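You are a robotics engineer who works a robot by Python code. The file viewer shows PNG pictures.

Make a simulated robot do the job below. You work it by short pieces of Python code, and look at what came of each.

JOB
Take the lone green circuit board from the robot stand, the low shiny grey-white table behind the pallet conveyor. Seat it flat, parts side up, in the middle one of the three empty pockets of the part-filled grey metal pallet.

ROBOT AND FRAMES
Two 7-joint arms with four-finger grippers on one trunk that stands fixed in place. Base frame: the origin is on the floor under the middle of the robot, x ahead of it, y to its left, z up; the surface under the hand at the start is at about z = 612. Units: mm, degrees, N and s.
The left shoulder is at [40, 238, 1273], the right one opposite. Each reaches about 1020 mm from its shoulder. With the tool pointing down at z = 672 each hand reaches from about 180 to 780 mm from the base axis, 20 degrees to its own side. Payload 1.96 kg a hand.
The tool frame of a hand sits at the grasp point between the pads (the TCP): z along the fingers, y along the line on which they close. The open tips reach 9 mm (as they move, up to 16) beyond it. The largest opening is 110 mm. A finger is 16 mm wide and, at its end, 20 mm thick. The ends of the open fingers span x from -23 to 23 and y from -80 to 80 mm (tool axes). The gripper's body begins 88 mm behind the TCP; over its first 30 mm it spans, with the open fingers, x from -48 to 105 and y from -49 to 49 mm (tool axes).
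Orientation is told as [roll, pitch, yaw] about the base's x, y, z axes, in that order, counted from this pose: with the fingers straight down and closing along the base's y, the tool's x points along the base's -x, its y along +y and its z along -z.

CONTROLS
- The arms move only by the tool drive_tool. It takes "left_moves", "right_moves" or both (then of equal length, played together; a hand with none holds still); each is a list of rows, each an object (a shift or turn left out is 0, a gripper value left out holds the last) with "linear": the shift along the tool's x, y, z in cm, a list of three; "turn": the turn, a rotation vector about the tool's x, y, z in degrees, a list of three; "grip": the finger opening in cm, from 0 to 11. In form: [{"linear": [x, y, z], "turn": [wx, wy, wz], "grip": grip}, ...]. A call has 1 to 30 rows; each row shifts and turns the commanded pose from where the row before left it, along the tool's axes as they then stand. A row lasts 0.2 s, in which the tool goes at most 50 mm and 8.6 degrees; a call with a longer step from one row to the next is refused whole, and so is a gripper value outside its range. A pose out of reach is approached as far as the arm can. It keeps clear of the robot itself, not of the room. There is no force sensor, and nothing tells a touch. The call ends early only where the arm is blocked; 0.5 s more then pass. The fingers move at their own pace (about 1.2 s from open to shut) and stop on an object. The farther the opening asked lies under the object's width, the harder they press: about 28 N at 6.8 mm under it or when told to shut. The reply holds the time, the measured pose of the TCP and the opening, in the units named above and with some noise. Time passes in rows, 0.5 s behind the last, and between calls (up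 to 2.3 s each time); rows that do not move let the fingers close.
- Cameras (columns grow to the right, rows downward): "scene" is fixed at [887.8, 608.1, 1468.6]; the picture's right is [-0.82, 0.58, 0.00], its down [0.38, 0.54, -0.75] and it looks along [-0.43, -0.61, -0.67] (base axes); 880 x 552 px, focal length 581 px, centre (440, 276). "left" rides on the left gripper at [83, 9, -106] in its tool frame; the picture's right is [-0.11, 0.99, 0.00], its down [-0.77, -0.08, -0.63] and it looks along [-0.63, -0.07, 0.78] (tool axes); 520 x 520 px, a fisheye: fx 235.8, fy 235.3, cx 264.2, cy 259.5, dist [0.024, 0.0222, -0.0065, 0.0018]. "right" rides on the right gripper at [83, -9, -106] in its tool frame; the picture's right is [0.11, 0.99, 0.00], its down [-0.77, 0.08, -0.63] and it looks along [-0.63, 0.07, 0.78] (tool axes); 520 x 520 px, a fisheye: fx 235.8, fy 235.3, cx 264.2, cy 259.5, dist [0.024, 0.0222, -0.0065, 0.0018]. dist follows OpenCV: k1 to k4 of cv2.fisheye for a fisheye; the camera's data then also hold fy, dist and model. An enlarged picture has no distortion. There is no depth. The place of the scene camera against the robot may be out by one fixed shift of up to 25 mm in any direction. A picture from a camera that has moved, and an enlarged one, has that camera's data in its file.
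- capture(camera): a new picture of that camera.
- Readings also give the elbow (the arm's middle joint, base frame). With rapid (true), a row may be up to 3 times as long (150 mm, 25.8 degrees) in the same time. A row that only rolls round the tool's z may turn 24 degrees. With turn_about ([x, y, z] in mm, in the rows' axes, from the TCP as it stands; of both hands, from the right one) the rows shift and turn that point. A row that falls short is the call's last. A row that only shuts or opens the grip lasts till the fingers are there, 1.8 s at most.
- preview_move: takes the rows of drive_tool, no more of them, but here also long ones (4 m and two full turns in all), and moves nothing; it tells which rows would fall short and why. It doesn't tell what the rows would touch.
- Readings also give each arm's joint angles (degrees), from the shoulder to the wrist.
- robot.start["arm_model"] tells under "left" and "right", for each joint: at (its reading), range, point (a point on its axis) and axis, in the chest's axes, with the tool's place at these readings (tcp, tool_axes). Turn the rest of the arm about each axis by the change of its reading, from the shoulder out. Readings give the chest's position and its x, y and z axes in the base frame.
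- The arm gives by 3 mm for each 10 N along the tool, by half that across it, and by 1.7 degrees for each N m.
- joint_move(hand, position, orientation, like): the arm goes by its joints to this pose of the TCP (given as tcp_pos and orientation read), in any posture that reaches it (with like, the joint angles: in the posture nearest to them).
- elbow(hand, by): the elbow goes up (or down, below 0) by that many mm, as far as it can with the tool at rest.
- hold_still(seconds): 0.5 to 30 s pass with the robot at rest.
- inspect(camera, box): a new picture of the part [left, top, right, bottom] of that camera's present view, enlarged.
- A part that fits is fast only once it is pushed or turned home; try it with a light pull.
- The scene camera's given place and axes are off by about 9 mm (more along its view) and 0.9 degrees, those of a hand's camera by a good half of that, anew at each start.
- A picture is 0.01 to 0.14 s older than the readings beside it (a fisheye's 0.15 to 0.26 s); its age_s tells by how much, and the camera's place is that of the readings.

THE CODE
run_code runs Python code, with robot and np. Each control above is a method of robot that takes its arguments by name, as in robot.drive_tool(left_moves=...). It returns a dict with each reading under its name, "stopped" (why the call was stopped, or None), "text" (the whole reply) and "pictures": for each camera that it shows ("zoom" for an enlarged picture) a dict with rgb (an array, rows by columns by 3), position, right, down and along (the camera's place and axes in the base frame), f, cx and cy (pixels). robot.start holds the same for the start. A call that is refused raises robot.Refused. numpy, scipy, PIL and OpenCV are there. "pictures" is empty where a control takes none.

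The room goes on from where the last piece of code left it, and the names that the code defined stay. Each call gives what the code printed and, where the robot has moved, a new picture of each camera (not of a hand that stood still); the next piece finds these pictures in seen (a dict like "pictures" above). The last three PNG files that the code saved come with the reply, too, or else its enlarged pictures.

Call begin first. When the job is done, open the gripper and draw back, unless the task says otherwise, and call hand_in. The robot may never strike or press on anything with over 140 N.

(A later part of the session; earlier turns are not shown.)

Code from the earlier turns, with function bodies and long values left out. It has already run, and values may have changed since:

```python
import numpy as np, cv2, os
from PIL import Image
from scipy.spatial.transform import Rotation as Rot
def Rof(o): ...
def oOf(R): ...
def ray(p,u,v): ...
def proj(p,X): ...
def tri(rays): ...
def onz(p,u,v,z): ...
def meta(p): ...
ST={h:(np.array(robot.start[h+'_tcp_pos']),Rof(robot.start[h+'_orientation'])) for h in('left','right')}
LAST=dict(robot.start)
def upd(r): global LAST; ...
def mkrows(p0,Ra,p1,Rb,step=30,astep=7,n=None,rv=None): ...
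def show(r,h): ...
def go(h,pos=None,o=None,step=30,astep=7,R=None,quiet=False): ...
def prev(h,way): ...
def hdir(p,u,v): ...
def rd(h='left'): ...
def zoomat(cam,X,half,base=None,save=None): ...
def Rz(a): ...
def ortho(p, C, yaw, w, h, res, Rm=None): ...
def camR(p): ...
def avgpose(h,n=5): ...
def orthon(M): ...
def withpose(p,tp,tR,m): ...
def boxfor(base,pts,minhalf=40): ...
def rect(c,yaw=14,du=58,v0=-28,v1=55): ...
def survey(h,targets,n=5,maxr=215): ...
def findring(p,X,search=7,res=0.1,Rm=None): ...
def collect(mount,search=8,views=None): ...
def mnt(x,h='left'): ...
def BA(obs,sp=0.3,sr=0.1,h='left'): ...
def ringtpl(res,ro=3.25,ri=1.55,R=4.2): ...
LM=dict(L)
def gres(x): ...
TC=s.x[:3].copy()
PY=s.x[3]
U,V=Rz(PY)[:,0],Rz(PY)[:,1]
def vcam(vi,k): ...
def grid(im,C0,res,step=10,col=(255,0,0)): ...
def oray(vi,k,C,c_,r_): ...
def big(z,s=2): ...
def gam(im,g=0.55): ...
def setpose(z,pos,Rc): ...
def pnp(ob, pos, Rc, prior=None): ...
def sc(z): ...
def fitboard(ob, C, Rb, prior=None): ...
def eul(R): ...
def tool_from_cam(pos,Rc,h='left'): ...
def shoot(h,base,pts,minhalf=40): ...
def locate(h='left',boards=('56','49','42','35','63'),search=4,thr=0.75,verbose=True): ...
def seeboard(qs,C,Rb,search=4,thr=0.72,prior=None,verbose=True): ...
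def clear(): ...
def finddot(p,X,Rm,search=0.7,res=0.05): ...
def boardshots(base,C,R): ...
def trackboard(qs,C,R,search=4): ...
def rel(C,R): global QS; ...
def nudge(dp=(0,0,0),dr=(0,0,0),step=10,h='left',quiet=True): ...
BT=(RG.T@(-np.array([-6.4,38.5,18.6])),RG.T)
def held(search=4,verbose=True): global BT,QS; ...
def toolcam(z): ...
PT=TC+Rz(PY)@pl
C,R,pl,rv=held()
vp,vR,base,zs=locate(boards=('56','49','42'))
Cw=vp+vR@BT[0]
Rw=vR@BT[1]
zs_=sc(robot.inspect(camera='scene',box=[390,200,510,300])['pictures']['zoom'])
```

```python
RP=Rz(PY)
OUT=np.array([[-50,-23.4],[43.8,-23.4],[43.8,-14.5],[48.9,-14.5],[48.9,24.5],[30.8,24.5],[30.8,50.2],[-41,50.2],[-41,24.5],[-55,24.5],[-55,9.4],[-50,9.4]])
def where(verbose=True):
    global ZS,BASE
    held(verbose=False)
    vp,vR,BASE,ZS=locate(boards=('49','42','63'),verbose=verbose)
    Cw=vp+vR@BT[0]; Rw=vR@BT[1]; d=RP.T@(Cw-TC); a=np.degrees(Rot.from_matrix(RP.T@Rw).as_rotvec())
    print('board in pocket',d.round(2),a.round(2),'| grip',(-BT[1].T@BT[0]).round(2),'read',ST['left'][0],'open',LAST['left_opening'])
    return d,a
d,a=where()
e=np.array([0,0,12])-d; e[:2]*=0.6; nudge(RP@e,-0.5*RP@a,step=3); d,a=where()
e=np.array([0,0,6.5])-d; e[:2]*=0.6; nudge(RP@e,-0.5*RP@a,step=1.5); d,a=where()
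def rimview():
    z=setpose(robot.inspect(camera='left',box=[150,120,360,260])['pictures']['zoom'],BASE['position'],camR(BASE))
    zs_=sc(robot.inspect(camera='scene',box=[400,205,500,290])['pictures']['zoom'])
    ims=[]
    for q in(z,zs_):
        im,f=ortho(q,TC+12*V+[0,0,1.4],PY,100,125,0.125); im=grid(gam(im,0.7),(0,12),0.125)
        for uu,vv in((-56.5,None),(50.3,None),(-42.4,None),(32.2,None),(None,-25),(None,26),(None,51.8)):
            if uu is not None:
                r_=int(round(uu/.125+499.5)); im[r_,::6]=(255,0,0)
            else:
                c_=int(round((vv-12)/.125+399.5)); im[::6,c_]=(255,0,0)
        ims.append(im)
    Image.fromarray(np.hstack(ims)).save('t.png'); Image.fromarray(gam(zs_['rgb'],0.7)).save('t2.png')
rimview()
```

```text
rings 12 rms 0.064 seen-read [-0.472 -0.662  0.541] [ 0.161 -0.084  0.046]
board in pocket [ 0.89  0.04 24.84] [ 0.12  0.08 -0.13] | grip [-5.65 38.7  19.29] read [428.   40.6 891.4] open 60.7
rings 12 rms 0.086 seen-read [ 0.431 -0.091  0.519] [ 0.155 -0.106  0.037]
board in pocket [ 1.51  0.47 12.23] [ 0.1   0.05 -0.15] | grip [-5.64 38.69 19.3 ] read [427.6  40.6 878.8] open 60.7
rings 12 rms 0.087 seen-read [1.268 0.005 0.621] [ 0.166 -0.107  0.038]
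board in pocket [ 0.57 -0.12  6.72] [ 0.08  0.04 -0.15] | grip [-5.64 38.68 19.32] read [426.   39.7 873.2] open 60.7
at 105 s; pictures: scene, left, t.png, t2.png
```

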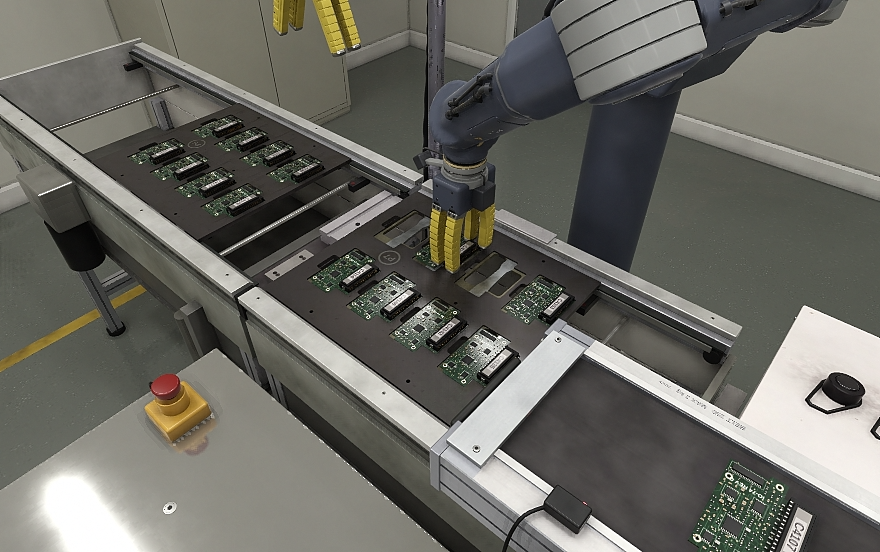

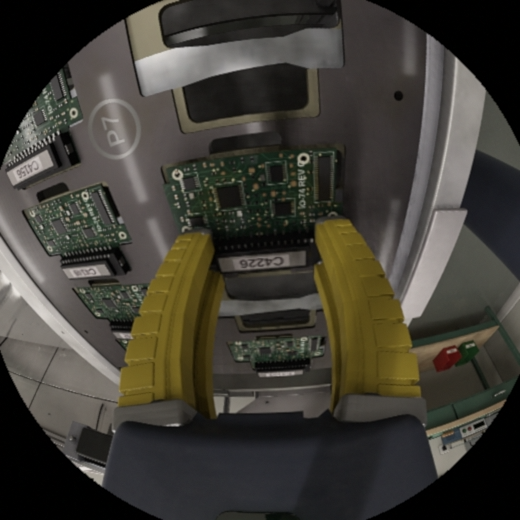

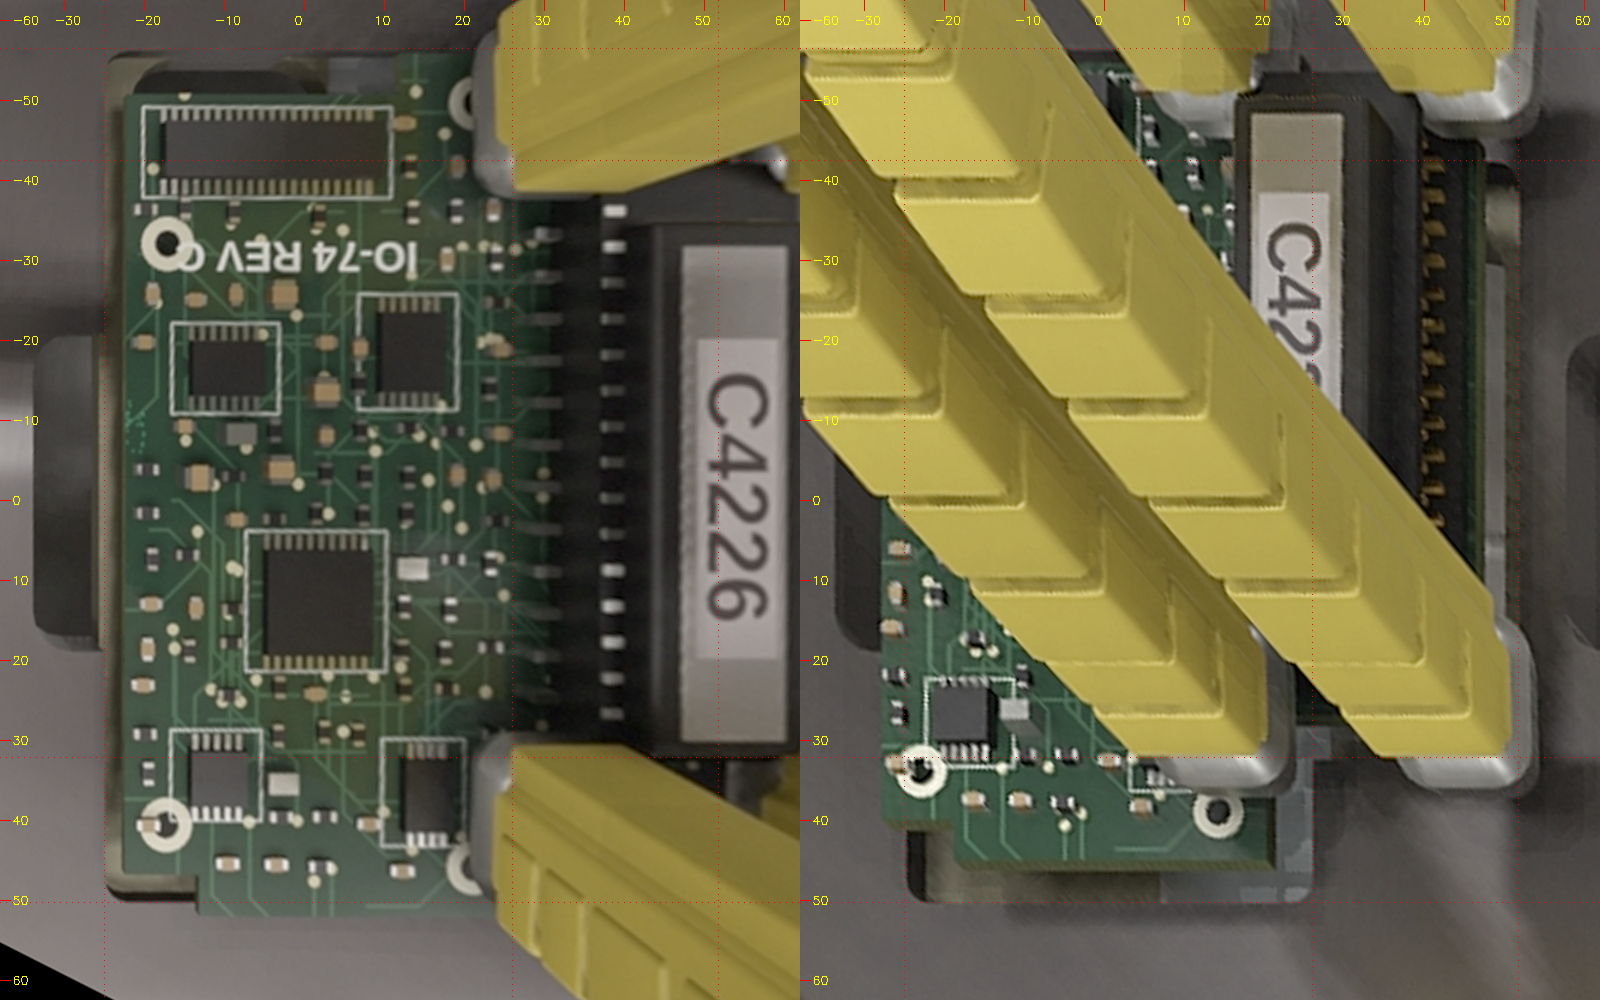

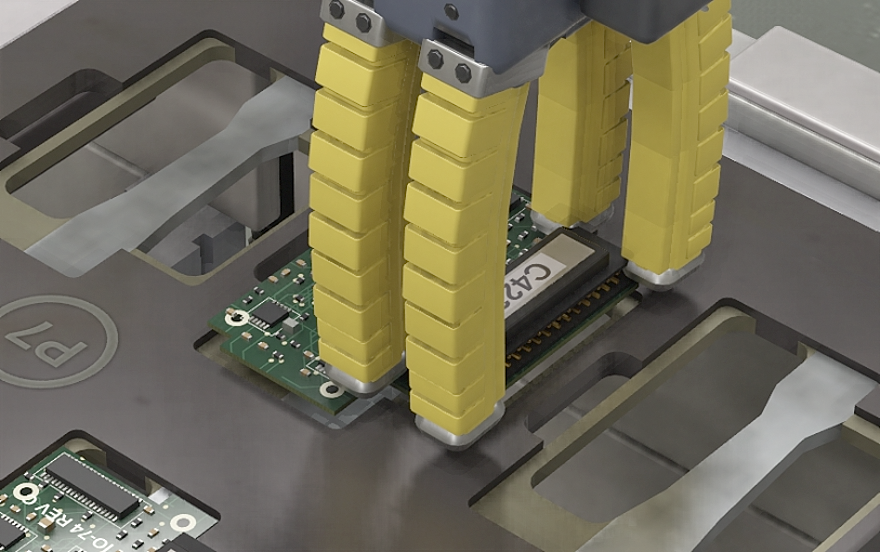

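```python
def stepto(z,gain=0.6,maxdz=2.5):
    global d,a
    e=np.array([0,0,z])-d; e[:2]*=gain; e[2]=np.clip(e[2],-maxdz,maxdz)
    print('cmd',e.round(2)); nudge(RP@e,step=0.8); d,a=where(False)
stepto(4.3)
for i in range(4):
    if np.abs(d[:2]).max()<0.5: break
    stepto(4.0)
if np.abs(d[:2]).max()<0.6:
    stepto(1.8)
rimview()
```

```text
cmd [-0.34  0.07 -2.42]
board in pocket [ 0.52 -0.15  5.75] [ 0.14  0.06 -0.16] | grip [-5.64 38.7  19.26] read [426.2  39.5 872.1] open 60.7
cmd [-0.31  0.09 -1.75]
board in pocket [ 0.24 -0.47  3.38] [ 0.11  0.08 -0.14] | grip [-5.63 38.7  19.28] read [427.2  39.7 870.6] open 60.7
cmd [-0.14  0.28 -1.58]
board in pocket [-0.25  0.41  1.5 ] [ 0.08  0.05 -0.15] | grip [-5.63 38.68 19.3 ] read [425.9  41.3 868.8] open 60.7
at 111 s; pictures: scene, left, t.png, t2.png
```

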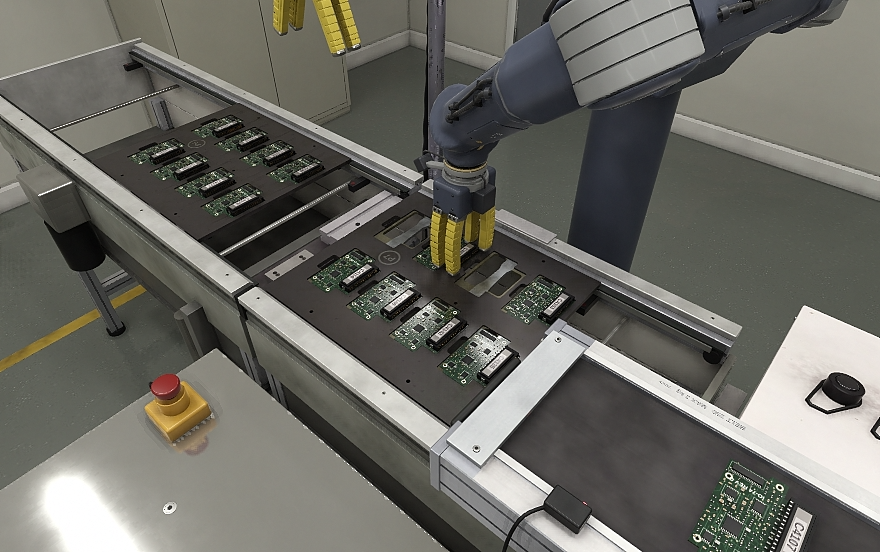

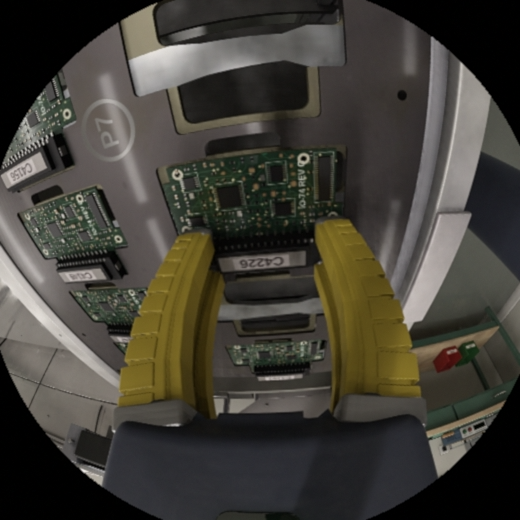

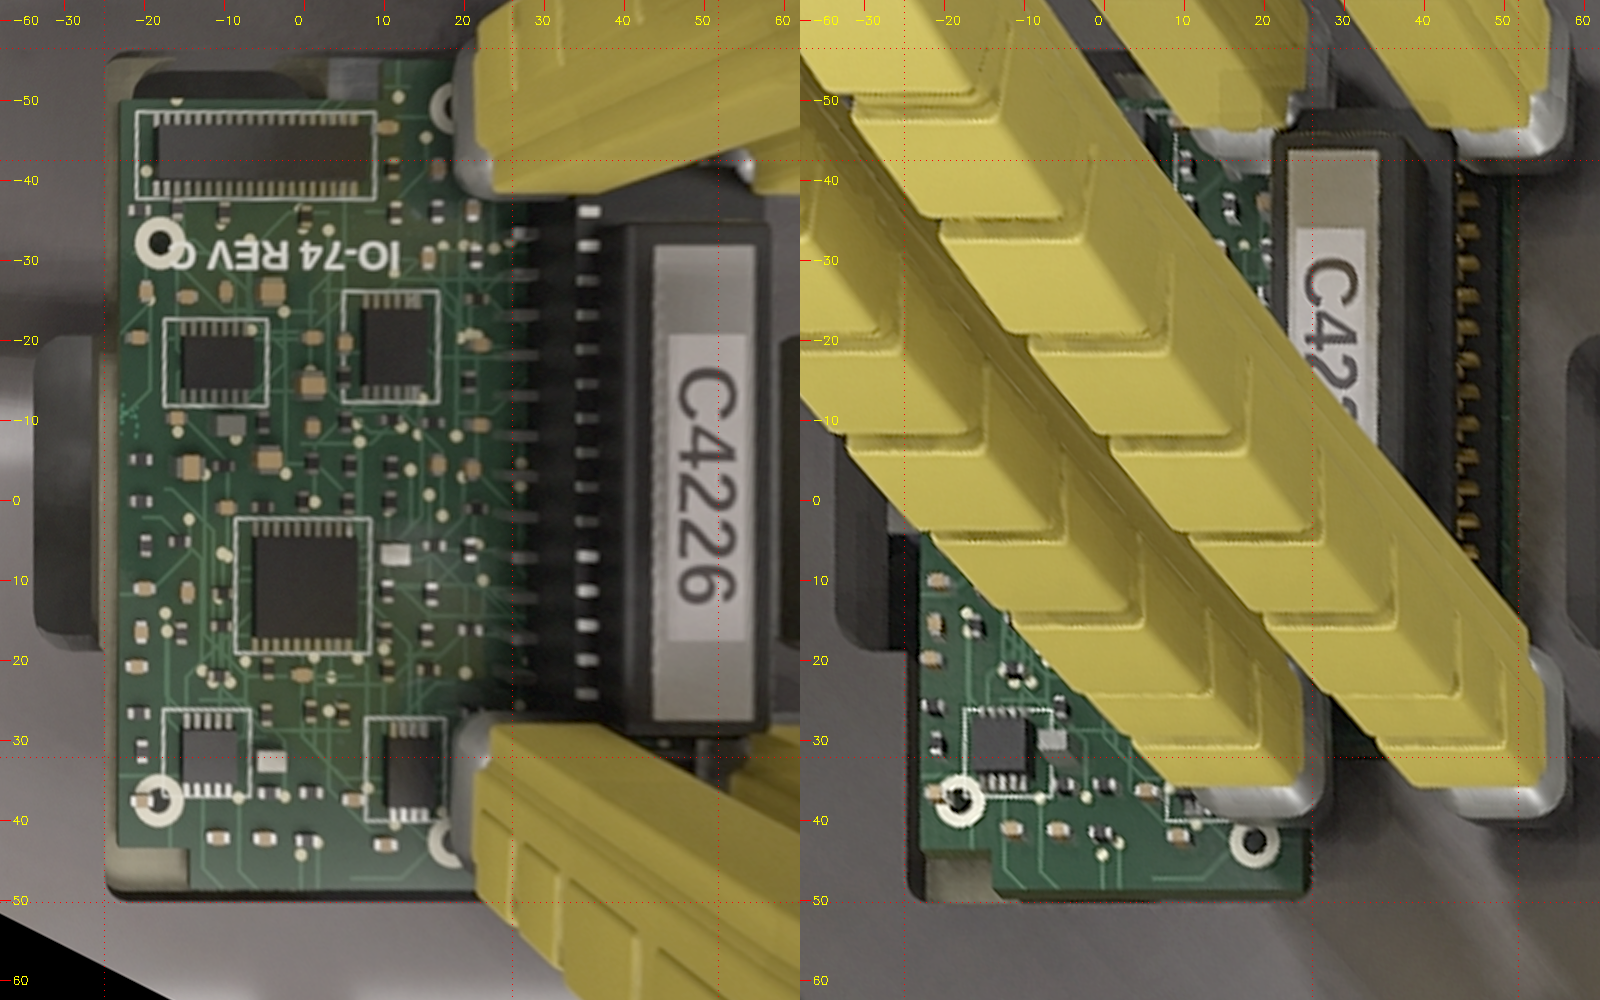

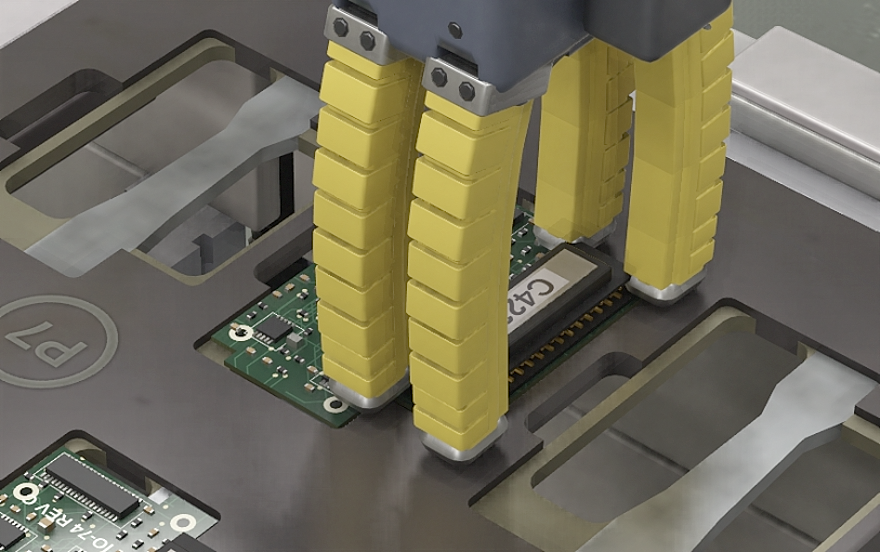

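```python
stepto(0.1,gain=0.5)
for i in range(2):
    if d[2]<0.35: break
    stepto(-0.1,gain=0.4)
rimview()
```

```text
cmd [ 0.13 -0.2  -1.4 ]
board in pocket [-0.29  0.36  0.41] [ 0.15  0.05 -0.14] | grip [-5.62 38.69 19.27] read [425.5  40.2 867. ] open 60.7
cmd [ 0.11 -0.15 -0.51]
board in pocket [-0.26  0.38  0.41] [ 0.1   0.08 -0.14] | grip [-5.62 38.68 19.31] read [425.5  40.2 867. ] open 60.7
cmd [ 0.1  -0.15 -0.51]
board in pocket [-0.25  0.34  0.07] [ 0.03  0.06 -0.14] | grip [-5.62 38.67 19.24] read [425.5  40.2 866.6] open 60.7
at 115 s; pictures: scene, t.png, t2.png
```

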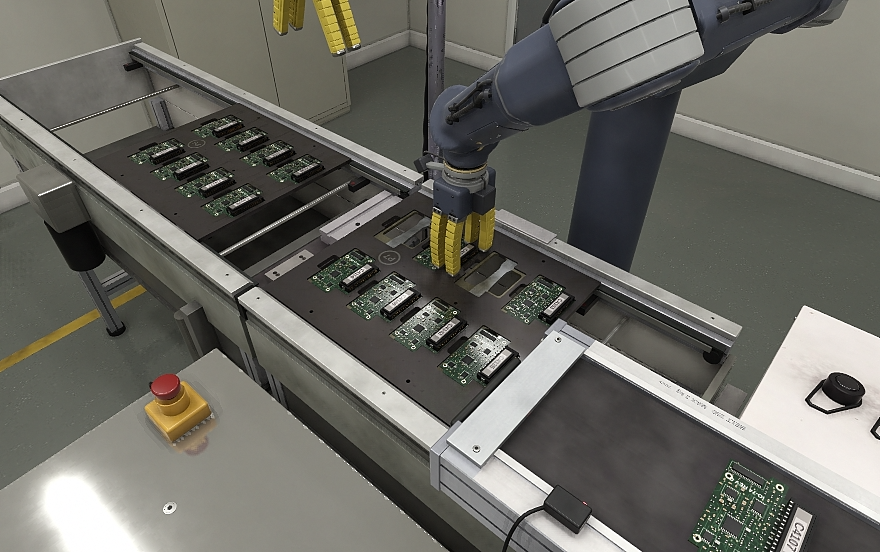

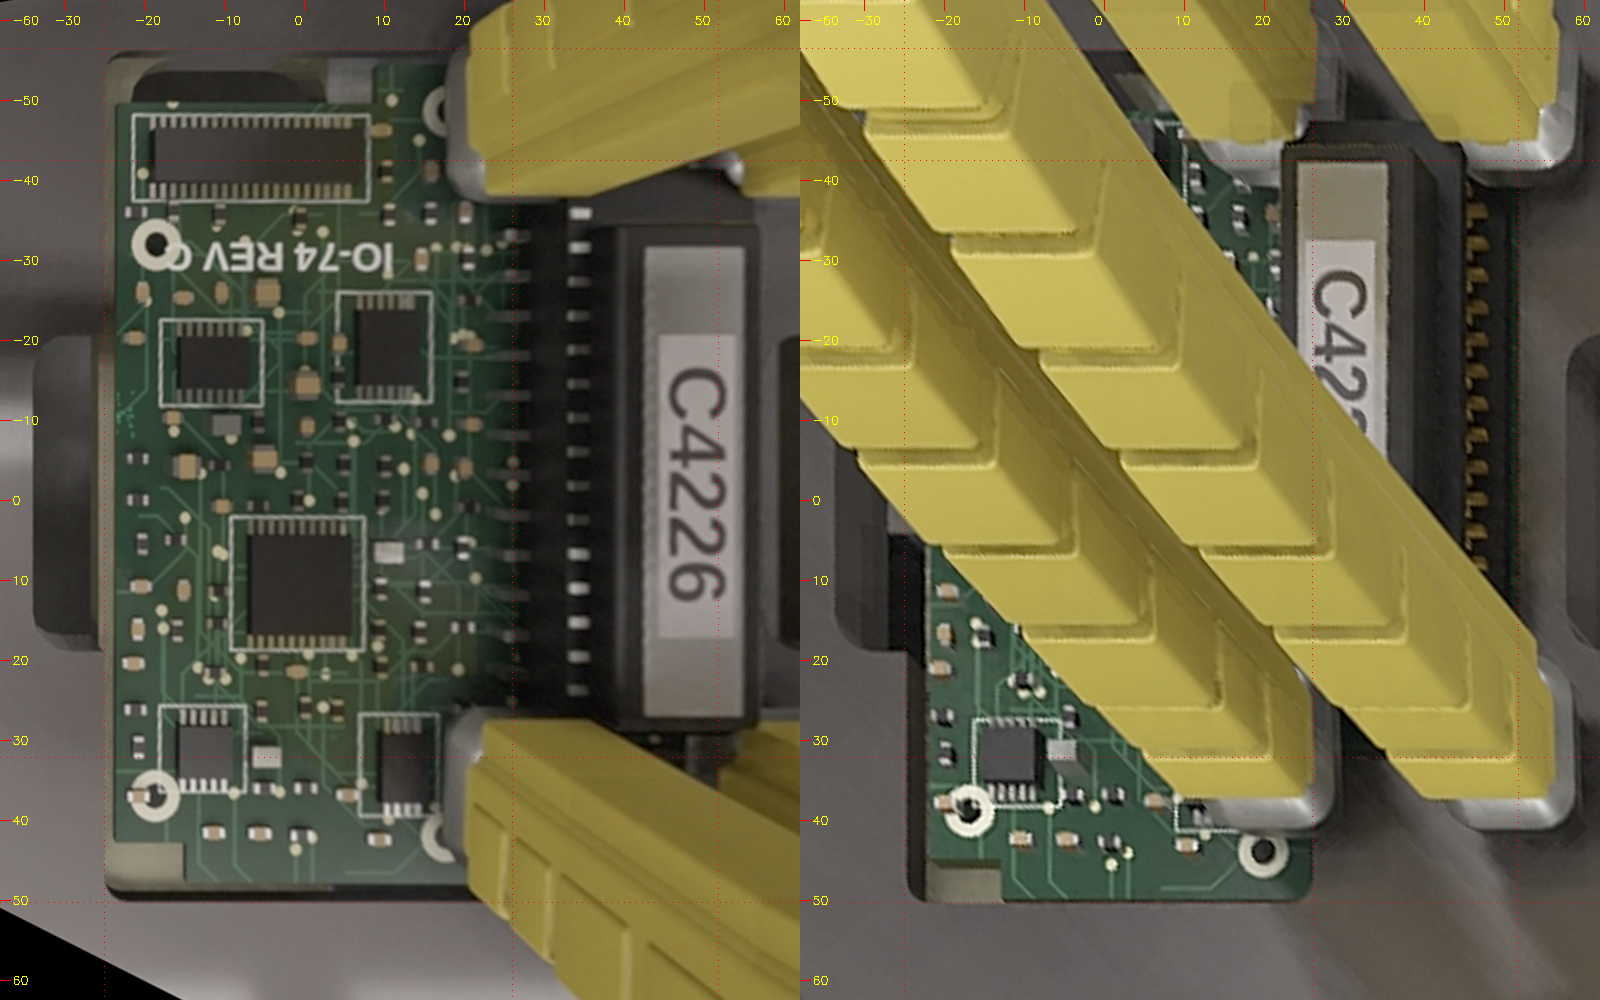

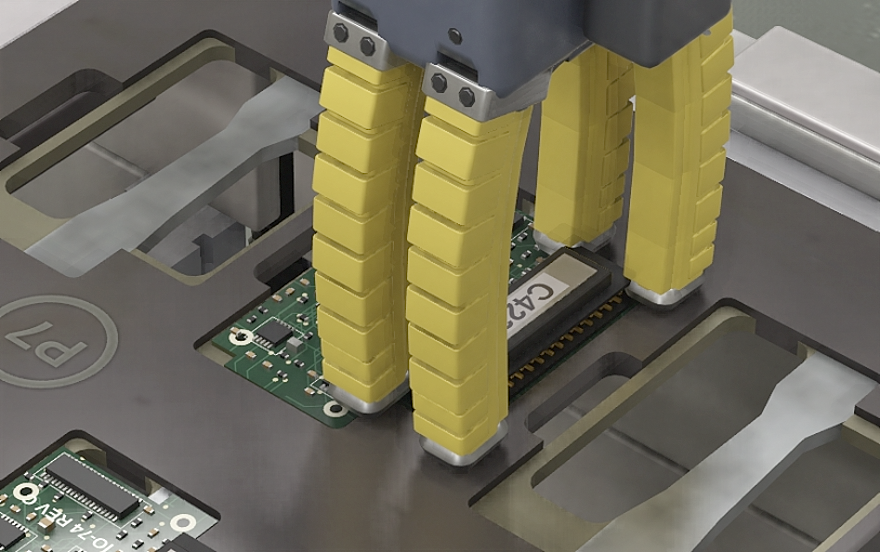

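```python
r=robot.drive_tool(left_moves=[{'grip':7.6},{},{}]);upd(r);show(r,'left')
def final(boards=('49','42','63')):
    global BASE
    vp,vR,BASE,zs=locate(boards=boards)
    qs=boardshots(BASE,TC,RP)
    C,R,e,n=trackboard(qs,TC+RP@np.array([-.25,.3,0]),RP,3)
    print('board in pocket',(RP.T@(C-TC)).round(2),np.degrees(Rot.from_matrix(RP.T@R).as_rotvec()).round(2),'rms %.2f n %d'%(e,n))
final()
nudge([0,0,8],step=2); final()
nudge([0,0,50],step=10,quiet=False); final()
rimview()
```

```text
left [425.3, 40.4, 866.9] [-0.2, 0.3, 103.9] open 76.7 q [96.1, 13.1, -128.5, 118.2, -121.3, 64.0, 14.1] elb [476.0, 311.4, 1297.2] stopped None t 116.4
rings 12 rms 0.077 seen-read [ 0.587 -0.454 -0.498] [0.2   0.034 0.023]
board in pocket [-1.45  0.91  0.05] [ 0.14 -0.05  0.04] rms 0.11 n 28
rings 12 rms 0.08 seen-read [ 1.566 -0.734  0.711] [0.217 0.063 0.042]
board in pocket [-1.34  0.87  0.01] [ 0.09 -0.04  0.05] rms 0.12 n 30
left [424.6, 39.2, 923.2] [-0.3, 0.3, 103.9] open 76.6 q [102.0, 14.2, -125.5, 121.7, -115.6, 66.1, 12.0] elb [469.1, 322.8, 1344.8] stopped None t 120.0
rings 12 rms 0.113 seen-read [ 0.831 -0.499  0.383] [0.173 0.069 0.035]
board in pocket [-1.29  0.85  0.18] [-0.06  0.08  0.03] rms 0.22 n 27
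at 120 s; pictures: scene, left, t.png, t2.png
```

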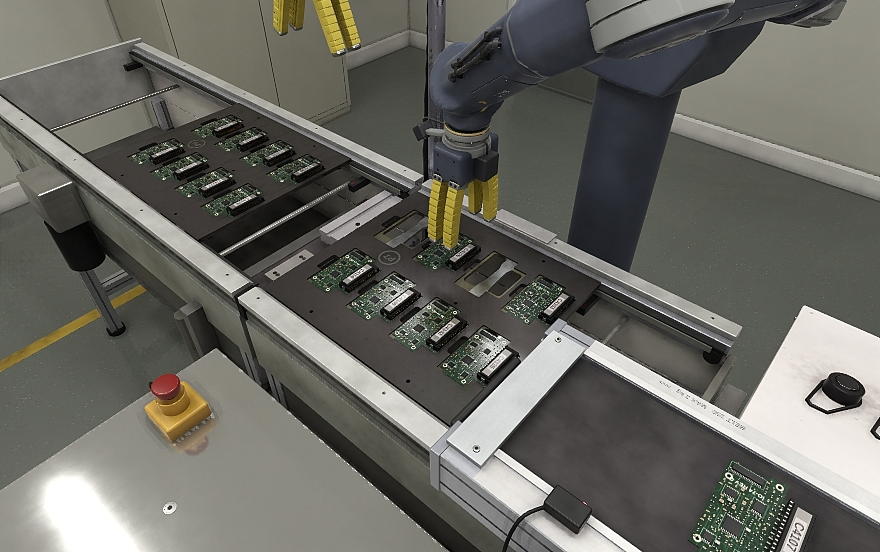

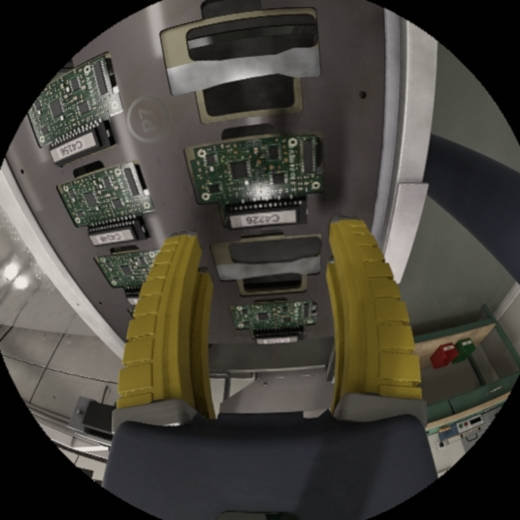

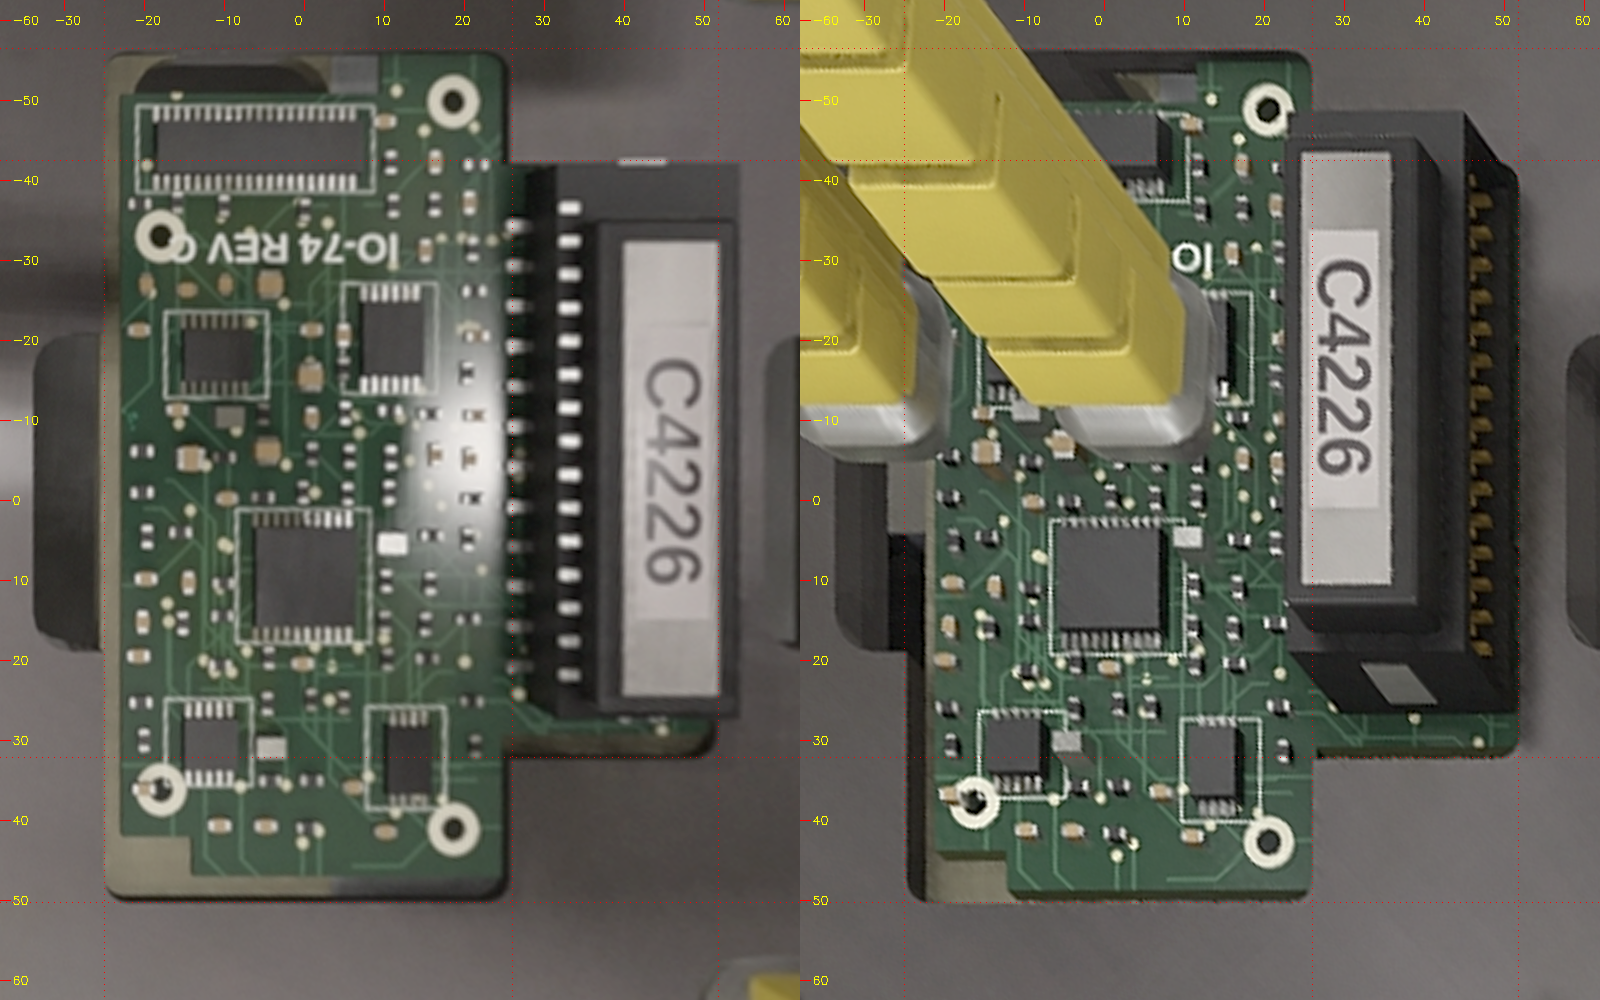

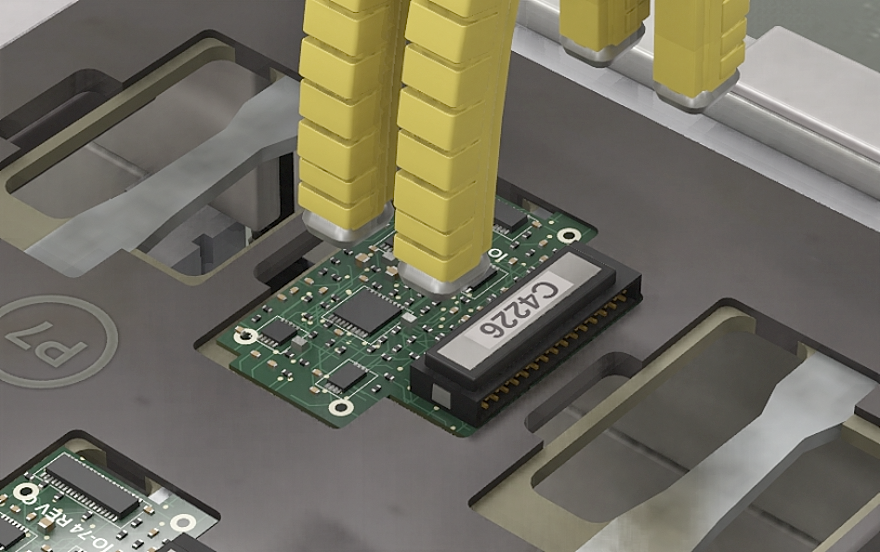

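```python
go('left',[450,70,1000],[0,0,103.9],step=20)
r=robot.drive_tool(left_moves=[{'grip':11}]);upd(r)
final(boards=('56','49','42','63'))
go('left',[470,200,1120],[0,0,103.9],step=25)
robot.hold_still(seconds=2)
zf=sc(robot.inspect(camera='scene',box=[395,215,495,290])['pictures']['zoom'])
zw=sc(robot.inspect(camera='scene',box=[290,190,610,400])['pictures']['zoom'])
C,R,e,n=trackboard([zf],TC+RP@np.array([-1.3,.85,0]),RP,3)
print('scene: board in pocket',(RP.T@(C-TC)).round(2),np.degrees(Rot.from_matrix(RP.T@R).as_rotvec()).round(2),e,n)
dd=[findring(zw,X,2) for X in LM.values()]; print('other boards moved by at most',max(np.linalg.norm(o[2]-X) for o,X in zip(dd,LM.values()) if o and o[1]>0.7))
Image.fromarray(gam(zf['rgb'],0.75)).save('t.png'); Image.fromarray(zw['rgb']).save('t2.png')
```

```text
left [454.2, 71.7, 1000.5] [0.0, 0.0, 103.8] open 76.6 q [110.7, 20.4, -123.3, 121.8, -104.4, 68.7, -0.7] elb [441.4, 365.6, 1406.0] stopped None t 121.9
rings 13 rms 0.08 seen-read [ 0.139 -0.59  -0.188] [ 0.04  -0.046  0.081]
board in pocket [-1.34  0.86  0.28] [0.15 0.11 0.03] rms 0.12 n 34
left [467.6, 198.8, 1122.0] [0.1, 0.1, 103.8] open 110.2 q [126.9, 38.7, -125.6, 124.1, -93.3, 78.7, -26.1] elb [340.6, 494.1, 1474.2] stopped None t 125.4
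scene: board in pocket [-0.9   1.53  0.47] [0.06 0.02 0.02] 0.060802515678814194 20
other boards moved by at most 0.23514551813666892
at 127 s; pictures: scene, left, t.png, t2.png
```

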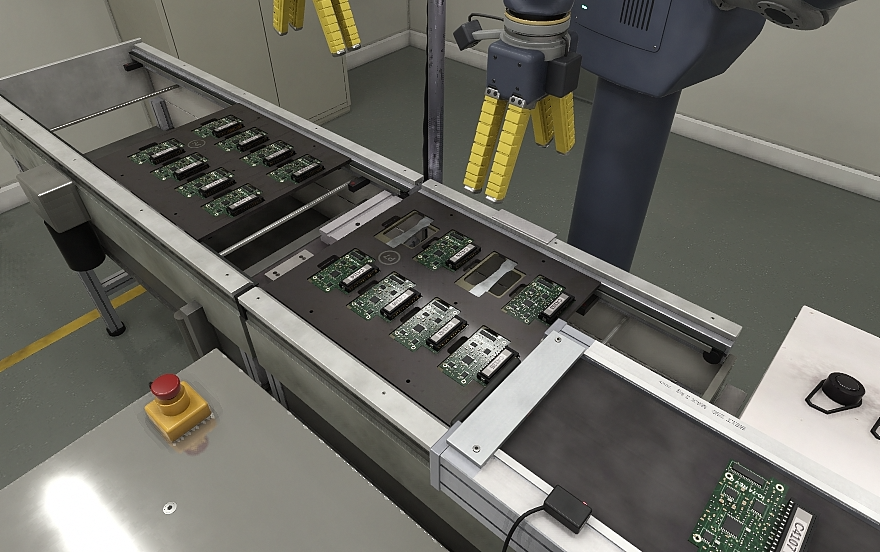

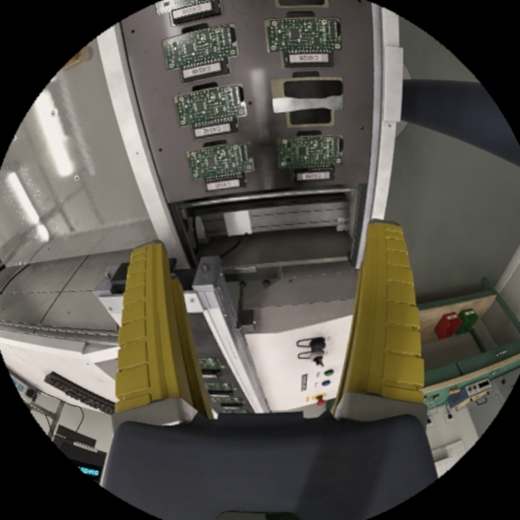

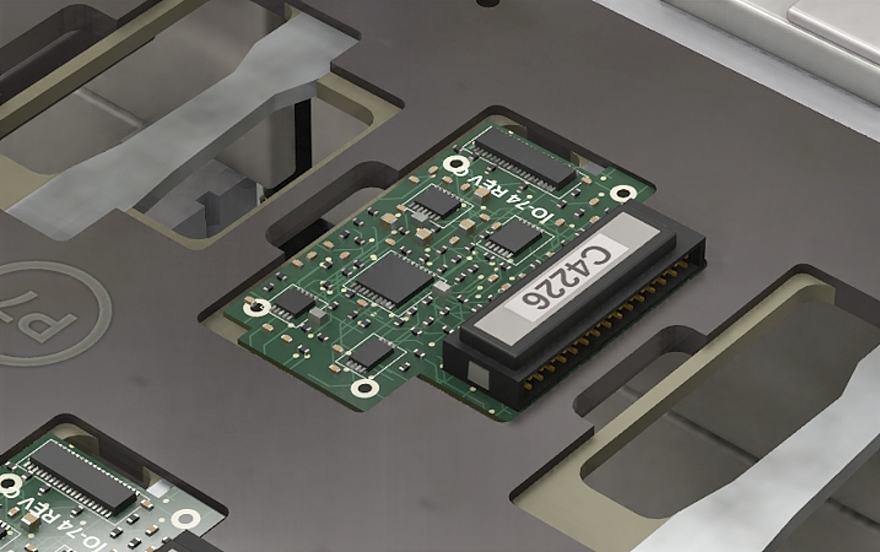

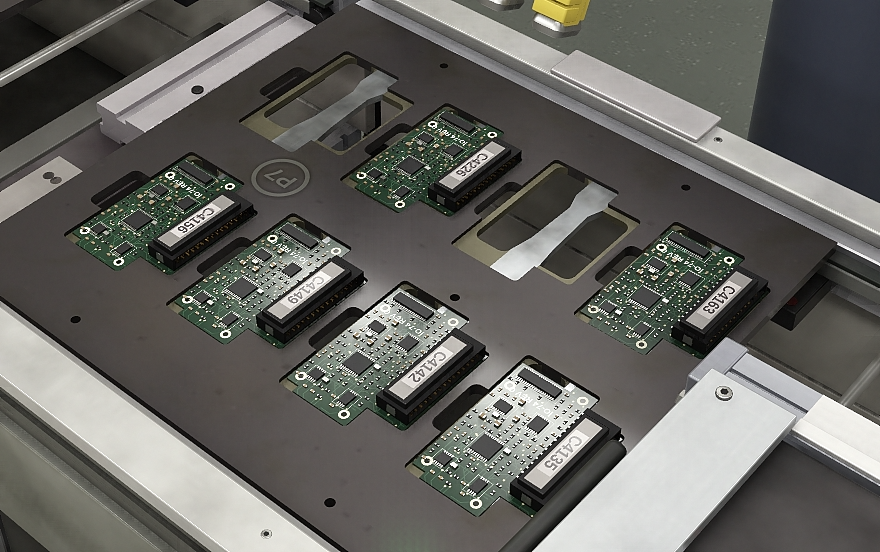

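Request:
hand_in()

```text
Handed in.
```

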